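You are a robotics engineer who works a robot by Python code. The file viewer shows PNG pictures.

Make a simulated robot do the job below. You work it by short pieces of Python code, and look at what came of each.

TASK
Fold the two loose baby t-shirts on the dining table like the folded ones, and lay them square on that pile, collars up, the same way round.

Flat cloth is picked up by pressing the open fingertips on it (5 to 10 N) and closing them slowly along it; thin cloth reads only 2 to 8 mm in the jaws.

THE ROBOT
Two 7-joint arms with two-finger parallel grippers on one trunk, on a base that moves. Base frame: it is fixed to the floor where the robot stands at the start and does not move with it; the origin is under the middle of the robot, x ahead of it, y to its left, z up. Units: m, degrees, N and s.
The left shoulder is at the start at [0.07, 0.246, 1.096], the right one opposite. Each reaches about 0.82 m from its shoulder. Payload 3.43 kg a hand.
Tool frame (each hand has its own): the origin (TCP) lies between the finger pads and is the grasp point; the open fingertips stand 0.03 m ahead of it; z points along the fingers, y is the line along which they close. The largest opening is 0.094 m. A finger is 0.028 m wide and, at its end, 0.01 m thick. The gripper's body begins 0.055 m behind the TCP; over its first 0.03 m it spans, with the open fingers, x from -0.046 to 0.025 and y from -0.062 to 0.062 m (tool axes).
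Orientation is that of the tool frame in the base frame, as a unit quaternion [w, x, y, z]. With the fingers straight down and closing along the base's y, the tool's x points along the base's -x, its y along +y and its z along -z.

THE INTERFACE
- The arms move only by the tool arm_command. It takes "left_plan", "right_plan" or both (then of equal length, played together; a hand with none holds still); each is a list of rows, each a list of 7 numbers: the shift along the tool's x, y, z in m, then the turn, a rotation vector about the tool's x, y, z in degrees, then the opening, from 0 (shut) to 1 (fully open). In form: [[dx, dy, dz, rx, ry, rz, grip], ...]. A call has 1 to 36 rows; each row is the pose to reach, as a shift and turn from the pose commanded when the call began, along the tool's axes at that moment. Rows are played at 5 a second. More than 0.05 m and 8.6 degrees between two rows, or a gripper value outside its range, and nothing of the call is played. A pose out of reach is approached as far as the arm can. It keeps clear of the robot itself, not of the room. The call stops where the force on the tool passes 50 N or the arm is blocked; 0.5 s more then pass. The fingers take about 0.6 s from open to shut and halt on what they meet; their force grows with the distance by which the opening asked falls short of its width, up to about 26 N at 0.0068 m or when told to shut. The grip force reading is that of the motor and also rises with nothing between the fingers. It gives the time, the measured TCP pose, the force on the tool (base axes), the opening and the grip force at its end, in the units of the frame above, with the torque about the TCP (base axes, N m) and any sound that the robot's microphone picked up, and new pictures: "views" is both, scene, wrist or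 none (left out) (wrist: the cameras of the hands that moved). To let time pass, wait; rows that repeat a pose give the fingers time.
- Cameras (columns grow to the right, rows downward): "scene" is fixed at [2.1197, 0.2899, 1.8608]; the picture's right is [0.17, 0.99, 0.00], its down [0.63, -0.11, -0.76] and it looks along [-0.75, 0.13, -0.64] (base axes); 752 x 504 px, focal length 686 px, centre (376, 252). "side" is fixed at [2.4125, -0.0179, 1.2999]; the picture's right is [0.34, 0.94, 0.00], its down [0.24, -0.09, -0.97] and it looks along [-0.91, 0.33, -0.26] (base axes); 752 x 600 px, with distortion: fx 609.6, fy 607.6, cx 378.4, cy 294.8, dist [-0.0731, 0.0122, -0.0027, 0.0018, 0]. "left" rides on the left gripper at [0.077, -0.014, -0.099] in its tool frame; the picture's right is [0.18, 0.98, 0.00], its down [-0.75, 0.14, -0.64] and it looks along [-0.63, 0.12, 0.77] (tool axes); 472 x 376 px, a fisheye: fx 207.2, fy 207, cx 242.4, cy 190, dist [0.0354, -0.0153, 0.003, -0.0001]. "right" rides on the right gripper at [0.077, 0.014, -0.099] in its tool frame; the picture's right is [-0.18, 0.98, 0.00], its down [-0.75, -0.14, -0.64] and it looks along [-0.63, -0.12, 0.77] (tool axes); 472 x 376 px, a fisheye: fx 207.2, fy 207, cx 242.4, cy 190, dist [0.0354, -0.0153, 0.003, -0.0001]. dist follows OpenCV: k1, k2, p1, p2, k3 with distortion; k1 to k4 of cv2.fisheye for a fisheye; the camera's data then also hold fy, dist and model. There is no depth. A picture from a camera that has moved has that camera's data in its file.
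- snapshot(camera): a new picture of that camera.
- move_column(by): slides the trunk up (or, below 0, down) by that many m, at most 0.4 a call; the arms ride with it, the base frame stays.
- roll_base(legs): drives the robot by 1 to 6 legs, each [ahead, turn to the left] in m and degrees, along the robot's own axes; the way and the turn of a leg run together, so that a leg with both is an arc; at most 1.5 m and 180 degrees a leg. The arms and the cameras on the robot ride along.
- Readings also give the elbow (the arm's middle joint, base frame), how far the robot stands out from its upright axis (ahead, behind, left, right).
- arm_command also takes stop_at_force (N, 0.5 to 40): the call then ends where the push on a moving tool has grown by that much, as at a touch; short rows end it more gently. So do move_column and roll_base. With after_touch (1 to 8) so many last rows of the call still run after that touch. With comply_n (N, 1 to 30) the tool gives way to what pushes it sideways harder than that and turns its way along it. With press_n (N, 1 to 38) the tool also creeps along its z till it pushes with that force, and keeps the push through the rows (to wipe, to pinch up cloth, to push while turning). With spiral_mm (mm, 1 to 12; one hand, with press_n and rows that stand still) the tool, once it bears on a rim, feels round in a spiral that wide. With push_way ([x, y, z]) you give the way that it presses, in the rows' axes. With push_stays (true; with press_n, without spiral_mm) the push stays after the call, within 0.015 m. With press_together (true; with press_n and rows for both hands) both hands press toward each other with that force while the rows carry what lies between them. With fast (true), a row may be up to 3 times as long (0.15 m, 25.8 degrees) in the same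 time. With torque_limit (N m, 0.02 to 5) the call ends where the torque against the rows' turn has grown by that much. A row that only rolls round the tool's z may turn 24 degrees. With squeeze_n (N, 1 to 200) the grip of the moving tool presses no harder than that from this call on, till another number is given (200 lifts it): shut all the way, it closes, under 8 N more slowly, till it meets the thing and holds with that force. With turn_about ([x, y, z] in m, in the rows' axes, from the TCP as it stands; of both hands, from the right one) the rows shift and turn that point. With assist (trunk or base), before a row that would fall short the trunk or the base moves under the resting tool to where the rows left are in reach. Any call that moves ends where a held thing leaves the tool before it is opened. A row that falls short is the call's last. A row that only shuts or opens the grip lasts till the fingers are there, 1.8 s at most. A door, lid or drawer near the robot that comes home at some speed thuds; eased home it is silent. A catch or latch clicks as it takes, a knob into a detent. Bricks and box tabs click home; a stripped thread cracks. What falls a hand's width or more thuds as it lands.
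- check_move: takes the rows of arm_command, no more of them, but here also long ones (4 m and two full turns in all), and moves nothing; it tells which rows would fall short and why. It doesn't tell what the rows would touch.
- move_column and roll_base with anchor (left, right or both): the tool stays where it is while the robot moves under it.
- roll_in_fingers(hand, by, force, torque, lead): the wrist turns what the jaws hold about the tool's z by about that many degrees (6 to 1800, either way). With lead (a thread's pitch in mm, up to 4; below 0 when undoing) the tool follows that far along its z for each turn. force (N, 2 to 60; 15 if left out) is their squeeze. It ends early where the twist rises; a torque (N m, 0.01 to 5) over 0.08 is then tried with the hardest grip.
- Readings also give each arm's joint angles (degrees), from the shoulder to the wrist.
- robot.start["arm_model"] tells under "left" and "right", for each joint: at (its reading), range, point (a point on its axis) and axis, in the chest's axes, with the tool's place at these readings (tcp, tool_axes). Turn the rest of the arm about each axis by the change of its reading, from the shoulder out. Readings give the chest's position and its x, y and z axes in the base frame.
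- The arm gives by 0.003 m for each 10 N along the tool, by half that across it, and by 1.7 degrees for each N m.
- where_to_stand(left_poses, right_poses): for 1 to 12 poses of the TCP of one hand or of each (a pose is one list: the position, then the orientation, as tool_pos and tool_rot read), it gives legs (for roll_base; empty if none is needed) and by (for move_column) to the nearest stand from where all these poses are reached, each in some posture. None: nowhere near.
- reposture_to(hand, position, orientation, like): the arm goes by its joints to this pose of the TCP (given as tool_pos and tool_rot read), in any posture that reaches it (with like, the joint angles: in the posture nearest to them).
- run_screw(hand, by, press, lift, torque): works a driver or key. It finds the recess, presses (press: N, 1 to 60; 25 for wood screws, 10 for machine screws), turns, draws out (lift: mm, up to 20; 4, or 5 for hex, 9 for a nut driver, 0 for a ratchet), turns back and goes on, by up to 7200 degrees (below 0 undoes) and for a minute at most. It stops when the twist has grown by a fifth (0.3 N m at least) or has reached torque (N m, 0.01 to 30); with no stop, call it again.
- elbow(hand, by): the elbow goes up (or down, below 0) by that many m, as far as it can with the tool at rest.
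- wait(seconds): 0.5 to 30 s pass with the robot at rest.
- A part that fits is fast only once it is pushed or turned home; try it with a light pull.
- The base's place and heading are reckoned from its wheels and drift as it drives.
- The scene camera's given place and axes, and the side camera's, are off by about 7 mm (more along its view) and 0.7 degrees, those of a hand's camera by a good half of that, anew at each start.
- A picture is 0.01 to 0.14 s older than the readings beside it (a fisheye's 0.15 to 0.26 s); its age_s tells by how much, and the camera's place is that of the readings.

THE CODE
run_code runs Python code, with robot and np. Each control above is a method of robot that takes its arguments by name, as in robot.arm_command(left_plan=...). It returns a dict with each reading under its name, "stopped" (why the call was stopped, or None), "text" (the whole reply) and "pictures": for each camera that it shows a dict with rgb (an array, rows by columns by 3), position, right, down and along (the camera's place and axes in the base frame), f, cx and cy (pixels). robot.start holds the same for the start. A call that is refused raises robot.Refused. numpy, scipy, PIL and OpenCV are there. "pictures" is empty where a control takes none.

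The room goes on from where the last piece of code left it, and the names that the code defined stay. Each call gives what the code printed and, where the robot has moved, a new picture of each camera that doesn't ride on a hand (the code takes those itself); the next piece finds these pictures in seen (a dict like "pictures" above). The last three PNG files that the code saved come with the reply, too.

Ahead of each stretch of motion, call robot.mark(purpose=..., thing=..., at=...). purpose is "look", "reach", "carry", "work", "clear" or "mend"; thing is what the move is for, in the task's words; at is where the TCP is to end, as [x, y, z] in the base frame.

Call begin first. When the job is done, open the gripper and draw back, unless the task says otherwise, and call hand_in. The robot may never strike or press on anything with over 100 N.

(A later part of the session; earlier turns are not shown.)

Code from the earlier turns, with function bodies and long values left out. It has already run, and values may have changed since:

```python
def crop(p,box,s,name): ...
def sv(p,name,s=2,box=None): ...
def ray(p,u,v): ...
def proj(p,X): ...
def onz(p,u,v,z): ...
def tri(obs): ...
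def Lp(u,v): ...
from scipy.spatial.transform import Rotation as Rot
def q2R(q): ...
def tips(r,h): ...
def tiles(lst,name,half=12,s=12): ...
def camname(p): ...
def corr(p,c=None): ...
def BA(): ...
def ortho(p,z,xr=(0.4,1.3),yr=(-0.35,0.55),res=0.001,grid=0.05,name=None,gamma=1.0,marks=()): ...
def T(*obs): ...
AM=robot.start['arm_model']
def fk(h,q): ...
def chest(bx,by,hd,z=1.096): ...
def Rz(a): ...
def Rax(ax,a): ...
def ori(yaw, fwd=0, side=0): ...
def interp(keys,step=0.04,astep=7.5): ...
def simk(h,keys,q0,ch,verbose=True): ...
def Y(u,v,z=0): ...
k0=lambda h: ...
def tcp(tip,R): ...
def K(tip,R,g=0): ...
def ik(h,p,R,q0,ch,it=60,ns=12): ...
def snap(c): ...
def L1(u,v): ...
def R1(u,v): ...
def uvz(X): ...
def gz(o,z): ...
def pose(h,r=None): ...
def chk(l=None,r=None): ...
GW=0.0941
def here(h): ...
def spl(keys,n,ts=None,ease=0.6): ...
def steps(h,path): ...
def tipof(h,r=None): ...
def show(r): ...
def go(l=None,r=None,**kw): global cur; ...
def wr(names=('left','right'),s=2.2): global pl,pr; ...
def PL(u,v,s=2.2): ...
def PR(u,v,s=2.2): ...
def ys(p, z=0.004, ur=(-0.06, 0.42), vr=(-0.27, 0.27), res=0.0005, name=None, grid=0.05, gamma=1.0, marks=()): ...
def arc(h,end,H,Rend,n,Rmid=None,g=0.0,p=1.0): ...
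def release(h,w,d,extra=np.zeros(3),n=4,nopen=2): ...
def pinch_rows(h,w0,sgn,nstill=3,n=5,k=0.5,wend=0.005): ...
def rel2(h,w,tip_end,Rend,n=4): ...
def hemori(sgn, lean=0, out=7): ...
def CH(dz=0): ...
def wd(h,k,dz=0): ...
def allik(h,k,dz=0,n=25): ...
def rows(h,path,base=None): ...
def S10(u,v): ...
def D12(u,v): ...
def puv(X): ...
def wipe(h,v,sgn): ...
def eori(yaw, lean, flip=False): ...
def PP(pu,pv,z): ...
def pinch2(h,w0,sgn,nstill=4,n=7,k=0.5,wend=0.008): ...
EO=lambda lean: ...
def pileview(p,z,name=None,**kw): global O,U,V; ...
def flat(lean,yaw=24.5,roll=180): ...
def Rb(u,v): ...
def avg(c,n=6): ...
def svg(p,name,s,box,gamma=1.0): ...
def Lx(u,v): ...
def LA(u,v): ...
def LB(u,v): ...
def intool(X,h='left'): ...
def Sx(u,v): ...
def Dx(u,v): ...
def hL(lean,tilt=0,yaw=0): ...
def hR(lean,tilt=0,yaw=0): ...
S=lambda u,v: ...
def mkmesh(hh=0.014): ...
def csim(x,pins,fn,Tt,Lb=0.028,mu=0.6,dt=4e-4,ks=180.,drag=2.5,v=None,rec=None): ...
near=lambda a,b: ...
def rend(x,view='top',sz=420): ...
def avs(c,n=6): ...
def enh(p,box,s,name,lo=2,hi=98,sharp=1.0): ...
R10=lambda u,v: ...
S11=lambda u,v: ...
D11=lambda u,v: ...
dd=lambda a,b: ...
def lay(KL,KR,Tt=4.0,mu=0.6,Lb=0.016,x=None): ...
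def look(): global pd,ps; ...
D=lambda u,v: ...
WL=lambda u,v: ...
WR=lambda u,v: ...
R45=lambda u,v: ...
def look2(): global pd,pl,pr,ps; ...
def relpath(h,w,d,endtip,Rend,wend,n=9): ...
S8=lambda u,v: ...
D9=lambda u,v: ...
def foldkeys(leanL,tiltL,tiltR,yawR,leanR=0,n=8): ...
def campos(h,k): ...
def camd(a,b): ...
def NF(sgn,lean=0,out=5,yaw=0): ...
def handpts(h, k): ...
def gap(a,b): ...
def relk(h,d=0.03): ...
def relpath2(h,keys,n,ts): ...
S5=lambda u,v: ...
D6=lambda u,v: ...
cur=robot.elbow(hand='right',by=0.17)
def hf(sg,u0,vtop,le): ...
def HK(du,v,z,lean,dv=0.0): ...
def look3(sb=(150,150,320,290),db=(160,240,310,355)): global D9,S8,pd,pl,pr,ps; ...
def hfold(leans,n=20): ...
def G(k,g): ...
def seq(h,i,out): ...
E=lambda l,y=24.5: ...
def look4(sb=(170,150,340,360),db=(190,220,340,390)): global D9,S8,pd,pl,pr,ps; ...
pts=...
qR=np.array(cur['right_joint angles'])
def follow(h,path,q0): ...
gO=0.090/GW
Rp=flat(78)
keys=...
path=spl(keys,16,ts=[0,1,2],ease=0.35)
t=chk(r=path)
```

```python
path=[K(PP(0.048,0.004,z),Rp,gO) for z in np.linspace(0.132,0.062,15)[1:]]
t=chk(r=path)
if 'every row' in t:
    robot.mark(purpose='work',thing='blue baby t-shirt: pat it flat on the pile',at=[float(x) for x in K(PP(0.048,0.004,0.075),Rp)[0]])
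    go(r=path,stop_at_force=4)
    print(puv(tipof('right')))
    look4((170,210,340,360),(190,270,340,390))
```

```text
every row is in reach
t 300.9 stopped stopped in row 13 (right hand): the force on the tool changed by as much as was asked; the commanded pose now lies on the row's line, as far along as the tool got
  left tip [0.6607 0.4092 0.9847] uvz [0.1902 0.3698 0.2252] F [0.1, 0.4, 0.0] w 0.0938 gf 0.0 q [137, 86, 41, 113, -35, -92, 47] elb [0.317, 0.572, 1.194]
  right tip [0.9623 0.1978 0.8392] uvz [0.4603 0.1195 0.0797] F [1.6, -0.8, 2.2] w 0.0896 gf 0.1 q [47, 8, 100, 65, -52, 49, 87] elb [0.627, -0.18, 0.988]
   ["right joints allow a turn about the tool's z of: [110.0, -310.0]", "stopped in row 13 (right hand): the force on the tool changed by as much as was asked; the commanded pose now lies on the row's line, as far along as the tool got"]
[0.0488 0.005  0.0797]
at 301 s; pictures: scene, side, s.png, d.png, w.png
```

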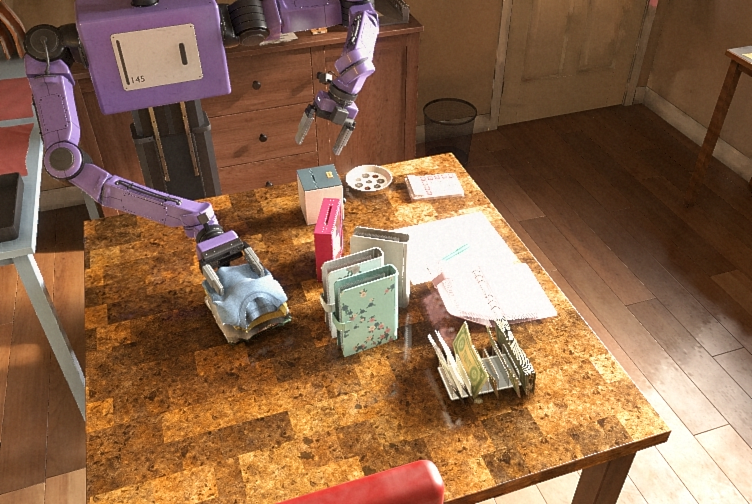

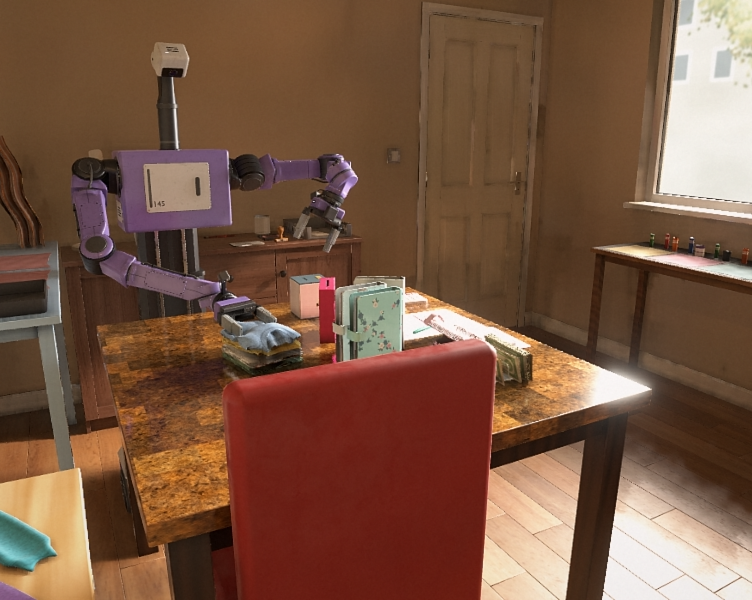

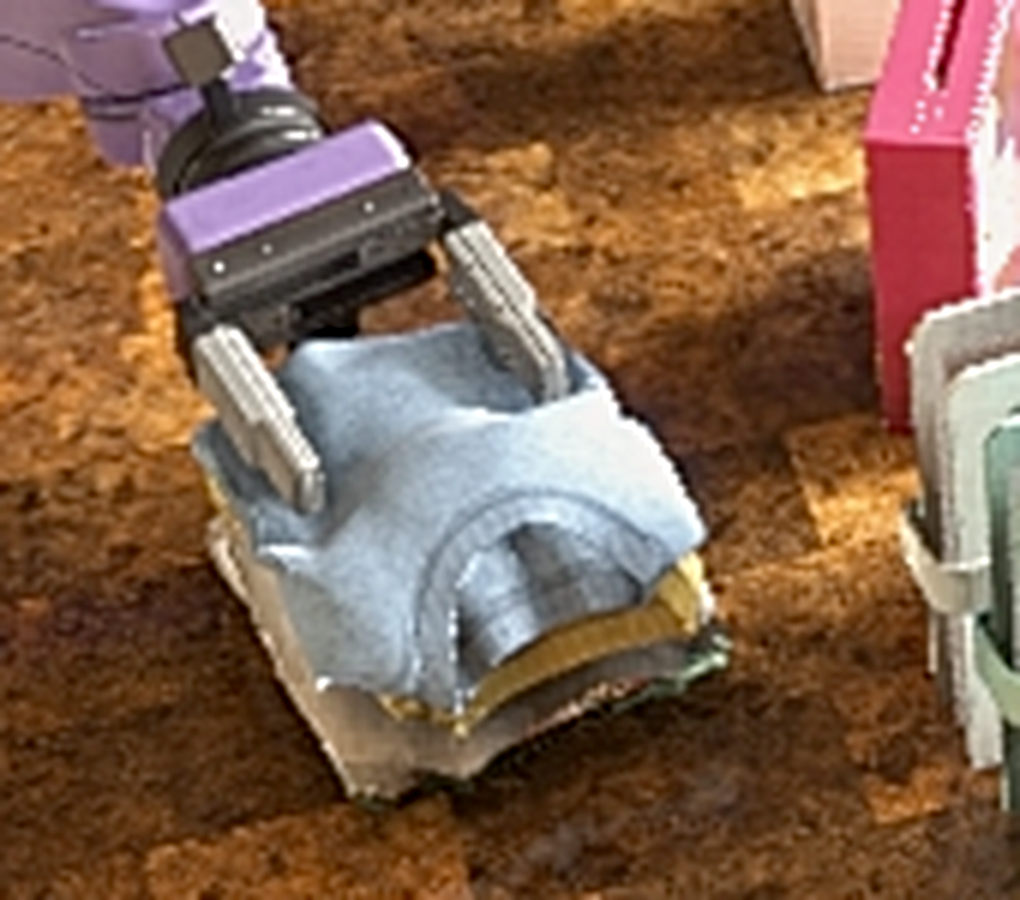

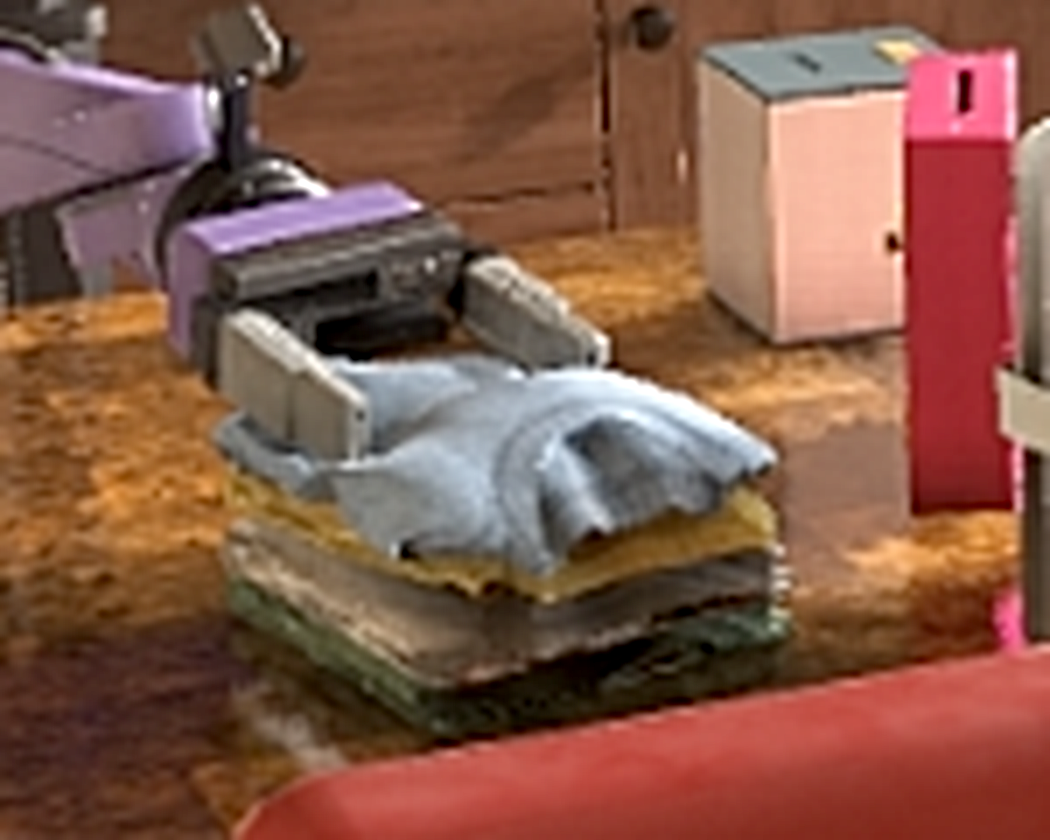

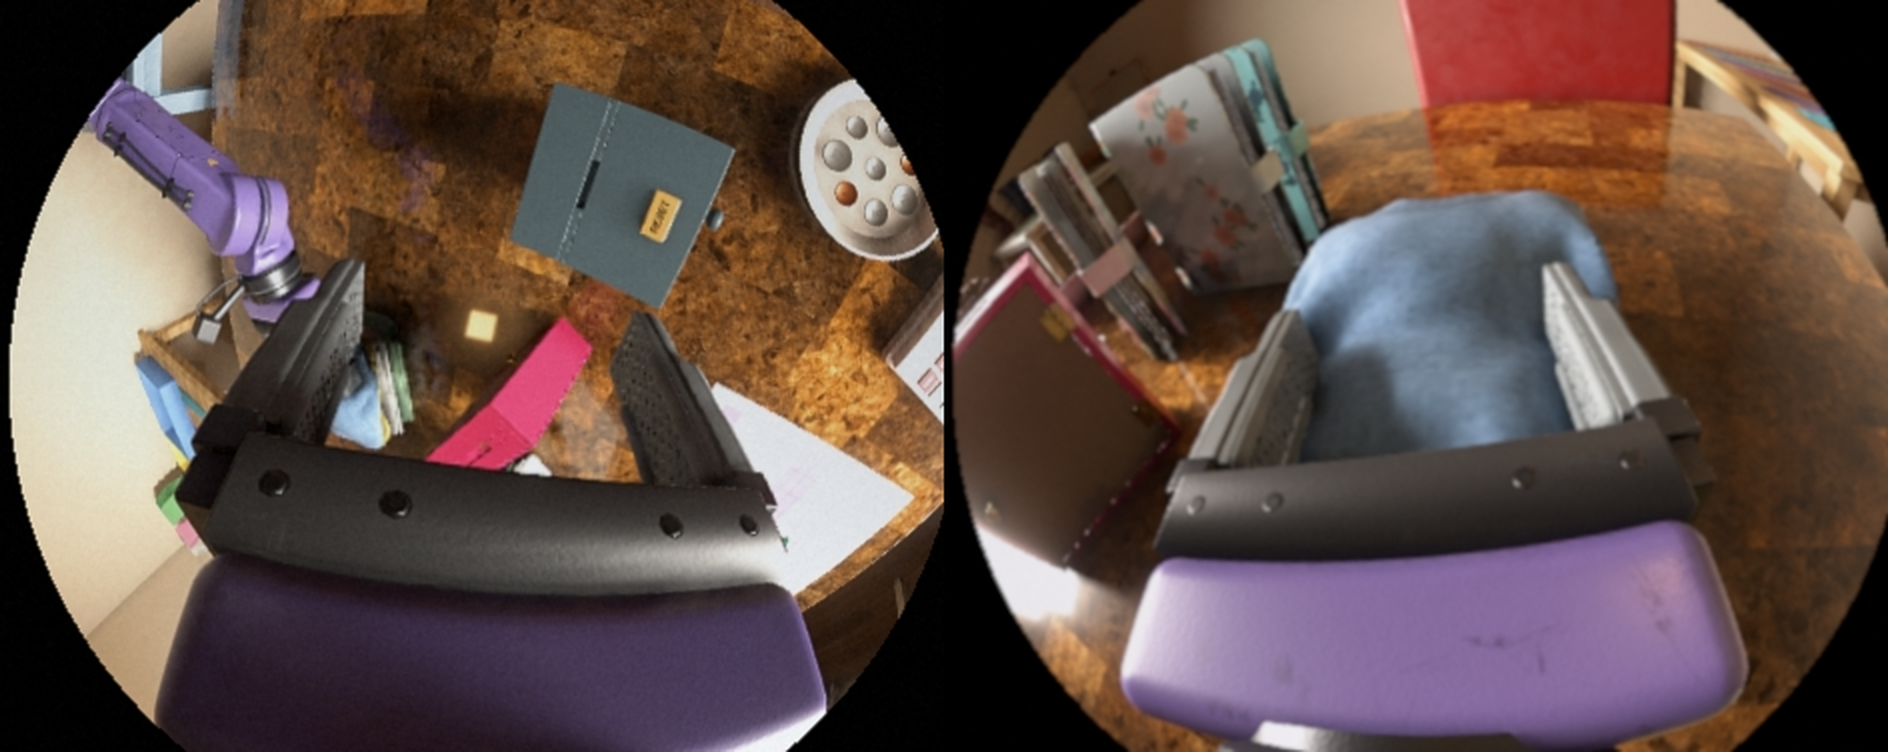

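```python
g2=0.060/GW
R2=flat(67)
keys=[here('right'),K(PP(0.050,0.004,0.118),flat(77),gO),K(PP(0.085,0.0,0.138),flat(71),(gO+g2)/2),K(PP(0.118,-0.003,0.130),R2,g2)]
path=spl(keys,9,ease=0.4)
print(steps('right',path))
t=chk(r=path)
if 'every row' in t:
    robot.mark(purpose='reach',thing='blue baby t-shirt: collar end',at=[float(x) for x in path[-1][0]])
    go(r=path)
    print(puv(tipof('right')))
    look4((170,210,340,360),(190,270,340,390))
```

```text
(np.float64(0.02), np.float64(2.5))
every row is in reach
t 303.5 stopped None
  left tip [0.6609 0.4094 0.9847] uvz [0.1904 0.37   0.2252] F [0.2, 0.4, -0.2] w 0.0938 gf 0.1 q [137, 86, 41, 113, -35, -92, 47] elb [0.317, 0.572, 1.194]
  right tip [1.0284 0.2186 0.8894] uvz [0.5286 0.1311 0.1299] F [1.2, -1.1, 0.1] w 0.0598 gf 0.1 q [61, 1, 102, 52, -15, 44, 63] elb [0.66, -0.137, 1.046]
   ["right joints allow a turn about the tool's z of: [140.0, -310.0]"]
[ 0.1176 -0.0034  0.1299]
at 303 s; pictures: scene, side, s.png, d.png, w.png
```

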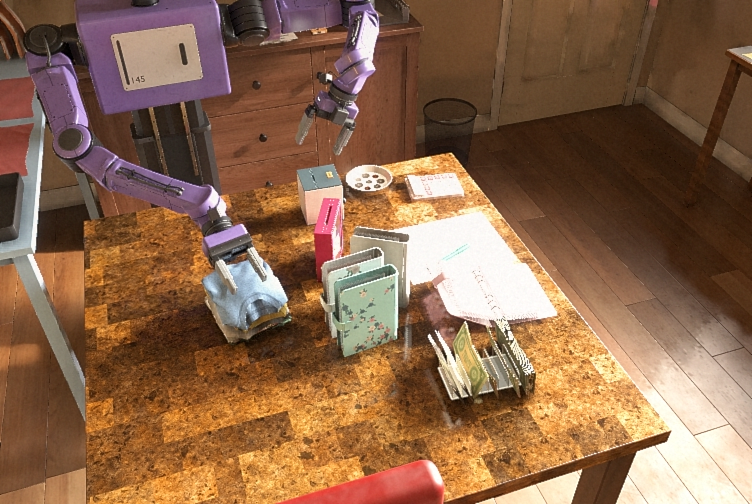

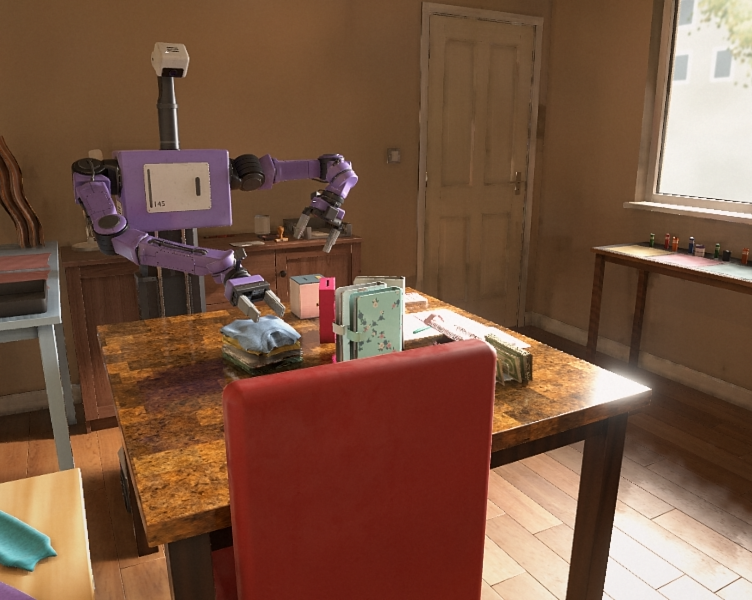

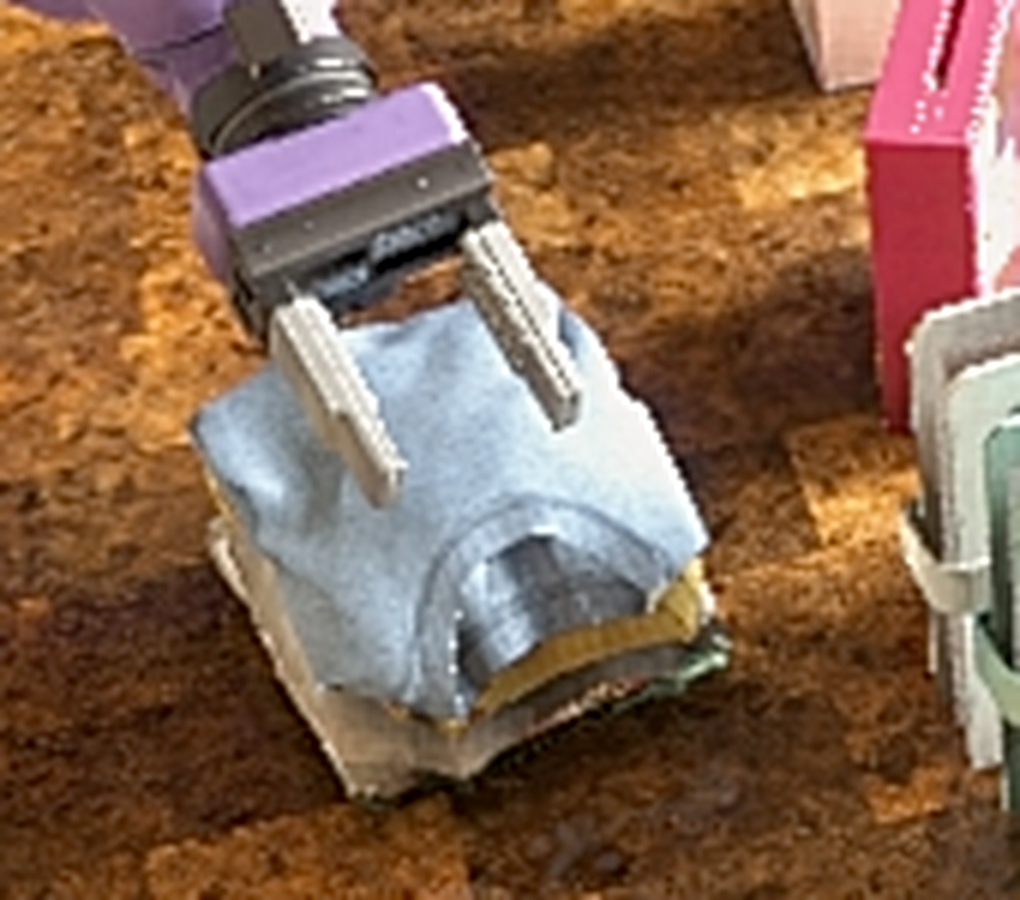

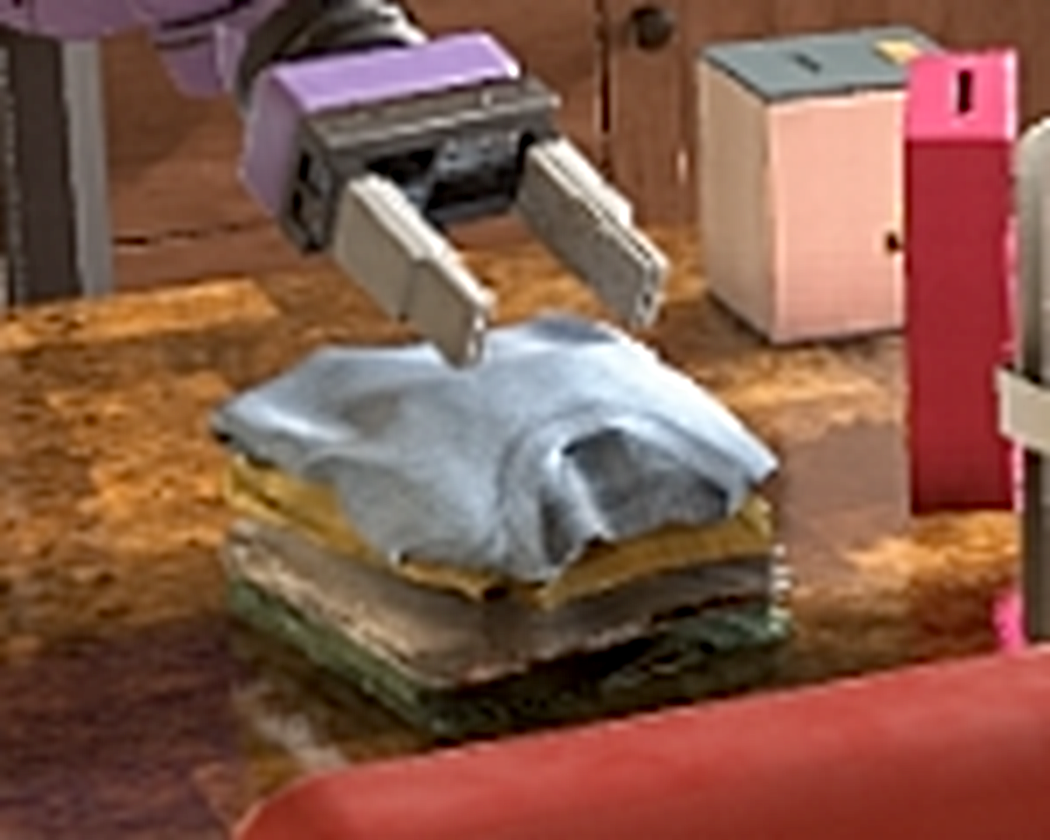

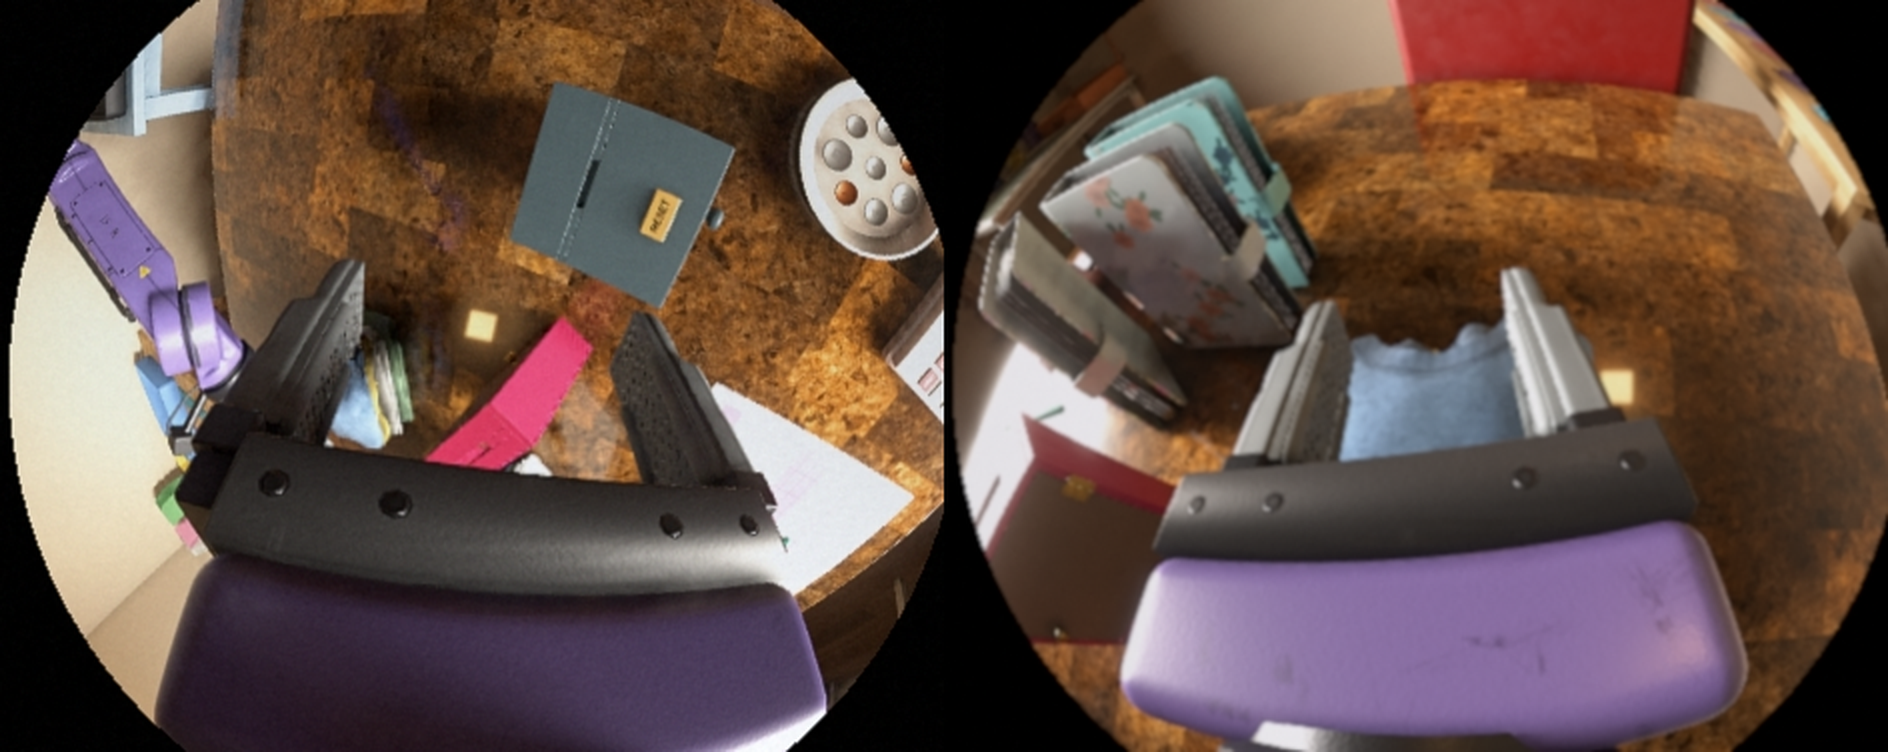

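```python
ps=avg('scene',8); pd=avg('side',8)
sb2=(215,280,300,350); db2=(225,310,310,365)
enh(ps,sb2,12,'s2.png',sharp=0.5,lo=1,hi=99.8); enh(pd,db2,12,'d2.png',sharp=0.5,lo=1,hi=99.8)
S2=lambda u,v:(ps,sb2[0]+u/12,sb2[1]+v/12); D2=lambda u,v:(pd,db2[0]+u/12,db2[1]+v/12)
pr=avg('right',5); enh(pr,(170,120,330,240),7,'r2.png',sharp=0.4,lo=1,hi=99.5)
```

```text
at 303 s; pictures: s2.png, d2.png, r2.png
```

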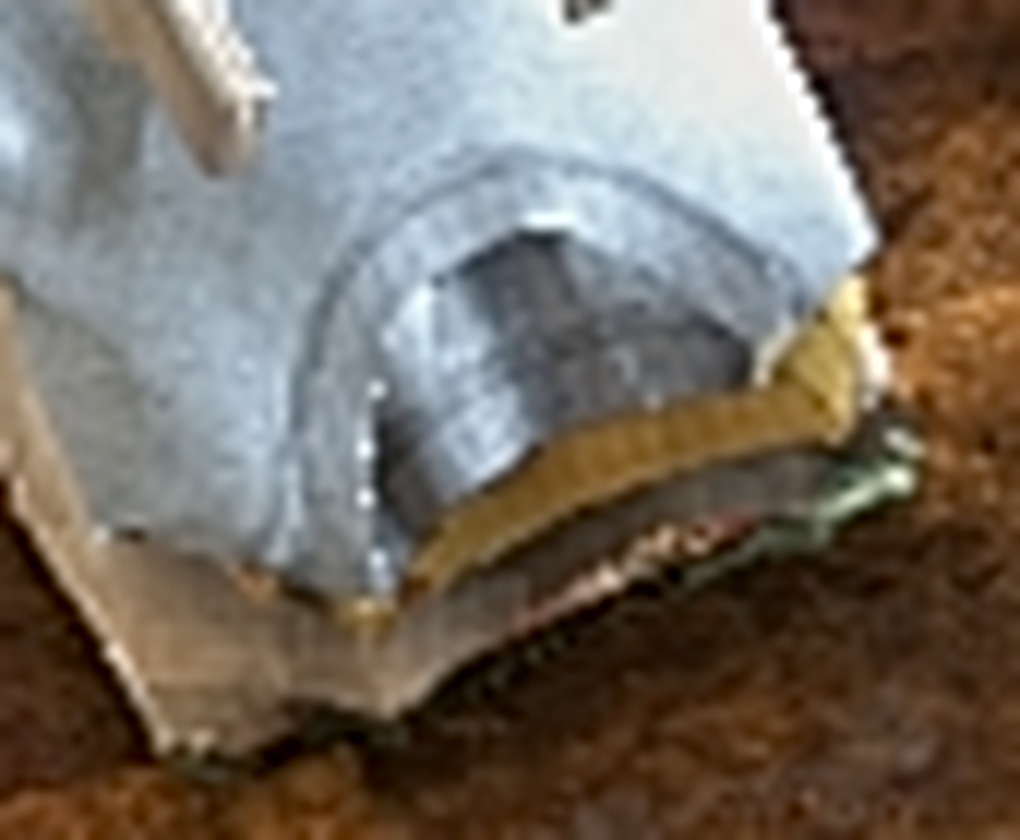

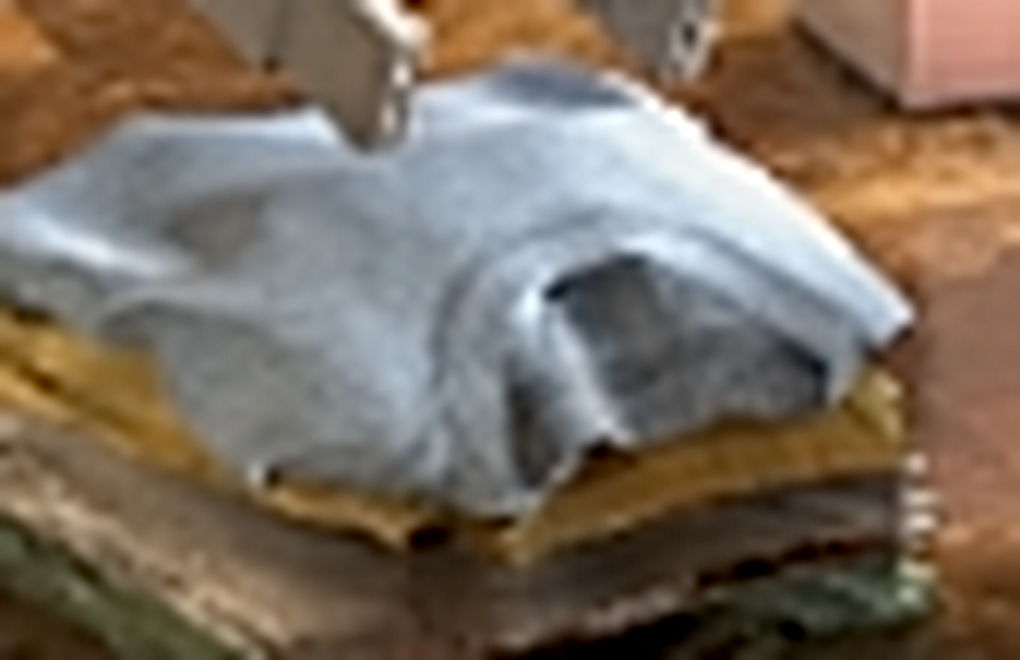

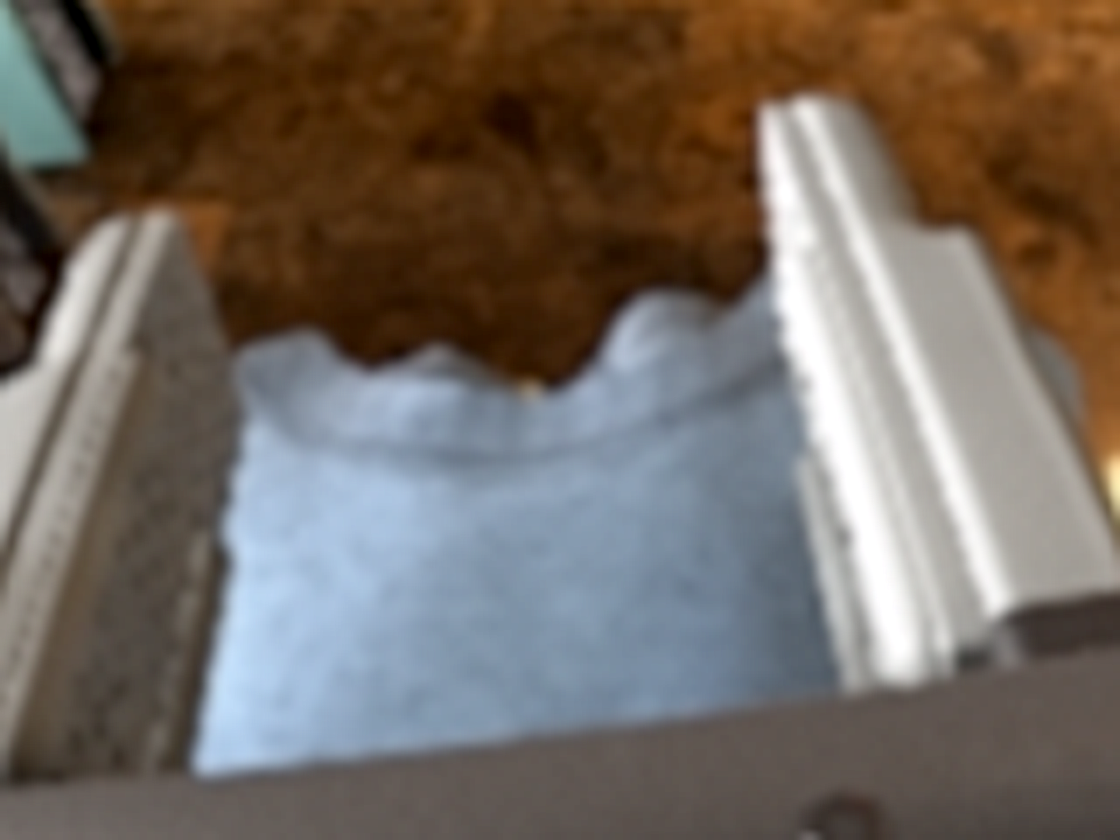

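```python
R2p=lambda u,v:(pr,170+u/7,120+v/7)
for k,obs in {'ridgeEnd':(S2(495,472),D2(600,440),R2p(660,292)),'ridgeNeck':(S2(420,300),D2(540,300)),'neckC':(S2(550,228),D2(640,255)),'collarR':(S2(375,595),D2(515,515)),'collarL':(S2(765,380),D2(835,400),R2p(300,332)),'shL':(S2(875,250),D2(910,320)),'shR':(S2(100,535),D2(255,485)),'yCollarR':(S2(365,635),D2(515,560)),'yCollarL':(S2(840,440),D2(895,445))}.items():
    r=T(*obs); print(k,puv(r[0]),r[1])
```

```text
ridgeEnd [ 0.154  -0.0191  0.0669] [0.0037, 0.0028, 0.0019]
ridgeNeck [ 0.1217 -0.0119  0.0837] [0.0007, 0.0007]
neckC [0.1208 0.014  0.0867] [0.0002, 0.0002]
collarR [ 0.1551 -0.0422  0.0548] [0.0004, 0.0004]
collarL [0.158  0.0357 0.0635] [0.0016, 0.0037, 0.0032]
shL [0.1379 0.0684 0.0644] [0.0007, 0.0007]
shR [ 0.1183 -0.0769  0.0599] [0.0004, 0.0004]
yCollarR [ 0.1566 -0.0448  0.047 ] [0.0015, 0.0015]
yCollarL [0.1628 0.0452 0.0493] [0.001, 0.001]
at 303 s; pictures: none, as the robot has not moved
```

```python
g3=0.032/GW
path=[K(PP(0.119,0.002,0.122),R2,(g2+g3)/2),K(PP(0.120,0.007,0.114),R2,g3)]+[K(PP(0.120,0.007,z),R2,g3) for z in np.linspace(0.114,0.064,11)[1:]]
t=chk(r=path)
if 'every row' in t:
    robot.mark(purpose='work',thing='blue baby t-shirt: pat it flat on the pile',at=[float(x) for x in K(PP(0.120,0.007,0.075),R2)[0]])
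    go(r=path,stop_at_force=4)
    print(puv(tipof('right')))
    look4((170,210,340,360),(190,270,340,390))
```

```text
every row is in reach
t 306.6 stopped stopped in row 11 (right hand): the force on the tool changed by as much as was asked; the commanded pose now lies on the row's line, as far along as the tool got
  left tip [0.6609 0.409  0.9847] uvz [0.1903 0.3696 0.2252] F [0.6, 0.4, 0.0] w 0.0938 gf 0.0 q [137, 86, 41, 113, -35, -92, 47] elb [0.317, 0.572, 1.194]
  right tip [1.0261 0.2295 0.8386] uvz [0.5278 0.1422 0.0791] F [1.2, -1.1, 1.8] w 0.0318 gf 0.0 q [58, -7, 102, 37, -22, 34, 73] elb [0.641, -0.101, 1.035]
   ["right joints allow a turn about the tool's z of: [120.0, -300.0]", "stopped in row 11 (right hand): the force on the tool changed by as much as was asked; the commanded pose now lies on the row's line, as far along as the tool got"]
[0.12   0.0074 0.0791]
at 307 s; pictures: scene, side, s.png, d.png, w.png
```

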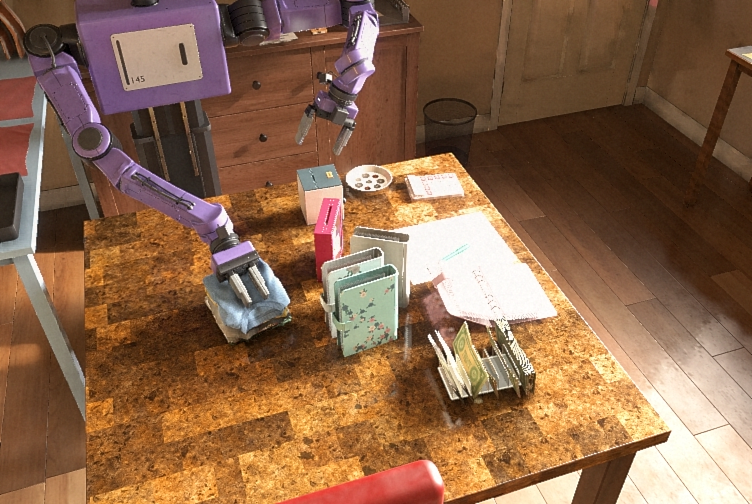

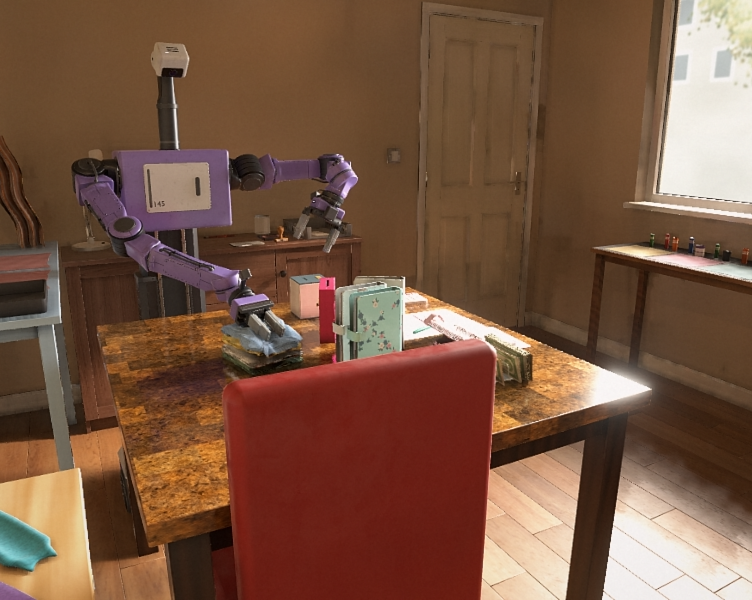

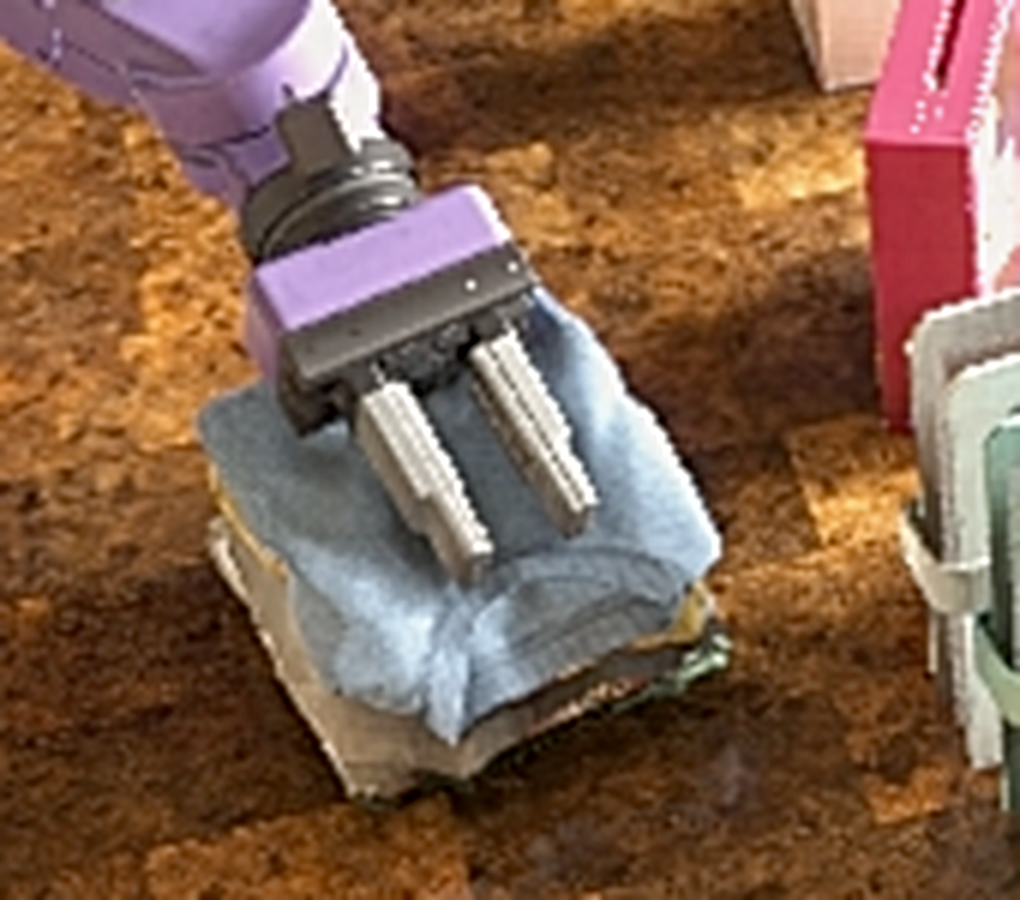

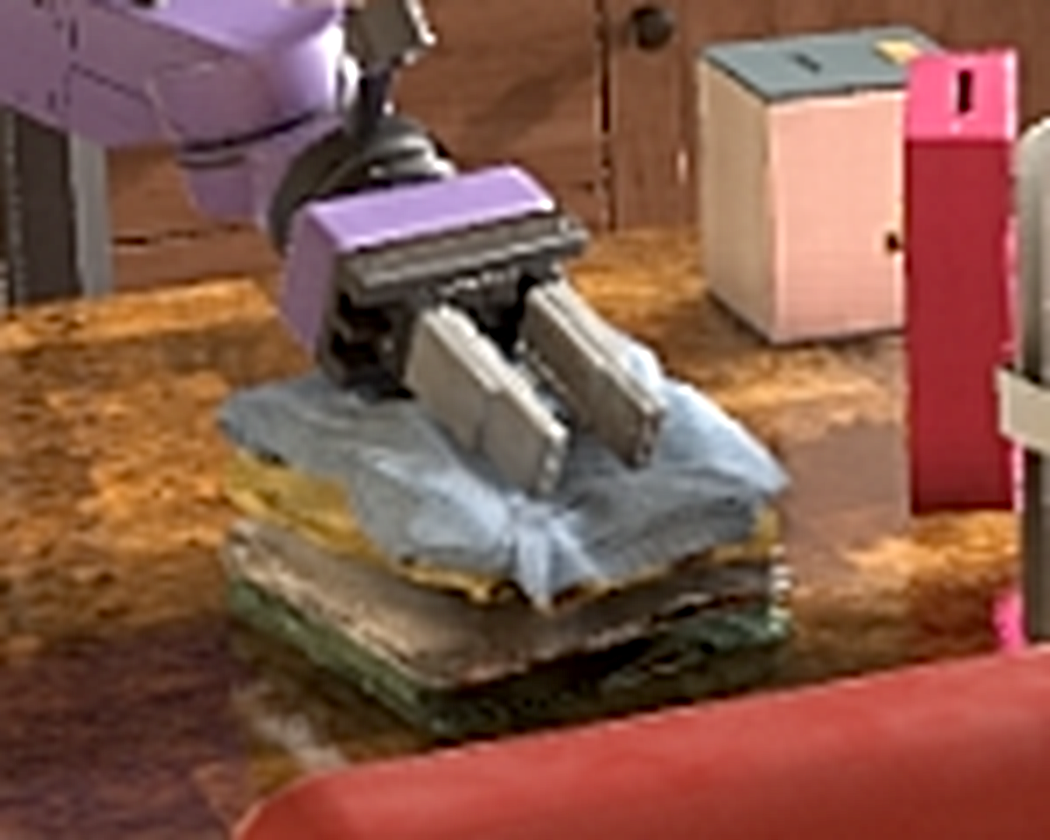

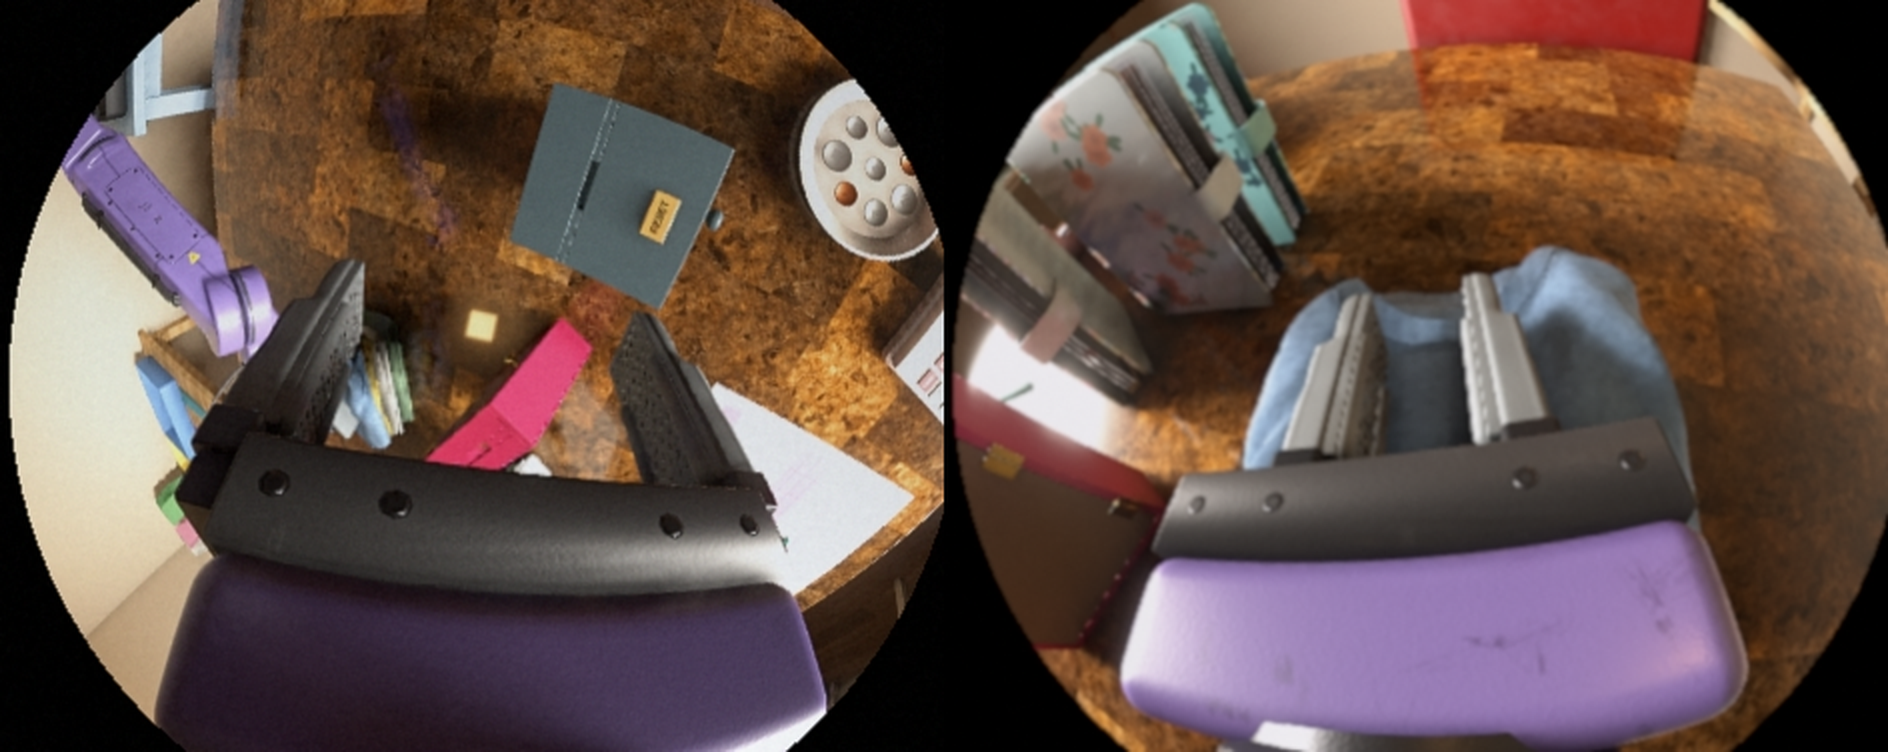

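```python
keys=[here('right'),K(PP(0.119,0.007,0.115),R2,g3),K(PP(0.07,0.003,0.16),flat(66),0.7),K(PP(-0.035,-0.003,0.175),flat(64),1.0)]
path=spl(keys,11,ease=0.5)
print(steps('right',path))
o=follow('right',path,cur['right_joint angles']); print(np.round(o[-1][2],3))
t=chk(r=path)
if 'every row' in t:
    robot.mark(purpose='clear',thing='blue baby t-shirt on the pile',at=[float(x) for x in path[-1][0]])
    go(r=path)
    print(puv(tipof('right')))
    look4((170,210,340,360),(190,270,340,390))
```

```text
(np.float64(0.03), np.float64(0.5))
[ 0.681 -0.256  1.085]
every row is in reach
t 309.4 stopped None
  left tip [0.6608 0.4092 0.9848] uvz [0.1903 0.3698 0.2253] F [0.5, 0.2, 0.0] w 0.0938 gf 0.0 q [137, 86, 41, 113, -35, -92, 47] elb [0.318, 0.572, 1.195]
  right tip [0.8884 0.1554 0.9336] uvz [0.3813 0.0874 0.1741] F [1.5, -0.8, 0.0] w 0.0917 gf 0.0 q [61, 26, 95, 104, -21, 76, 58] elb [0.666, -0.26, 1.051]
   ["right joints allow a turn about the tool's z of: [160.0, -250.0]"]
[-0.036  -0.003   0.1741]
at 309 s; pictures: scene, side, s.png, d.png, w.png
```

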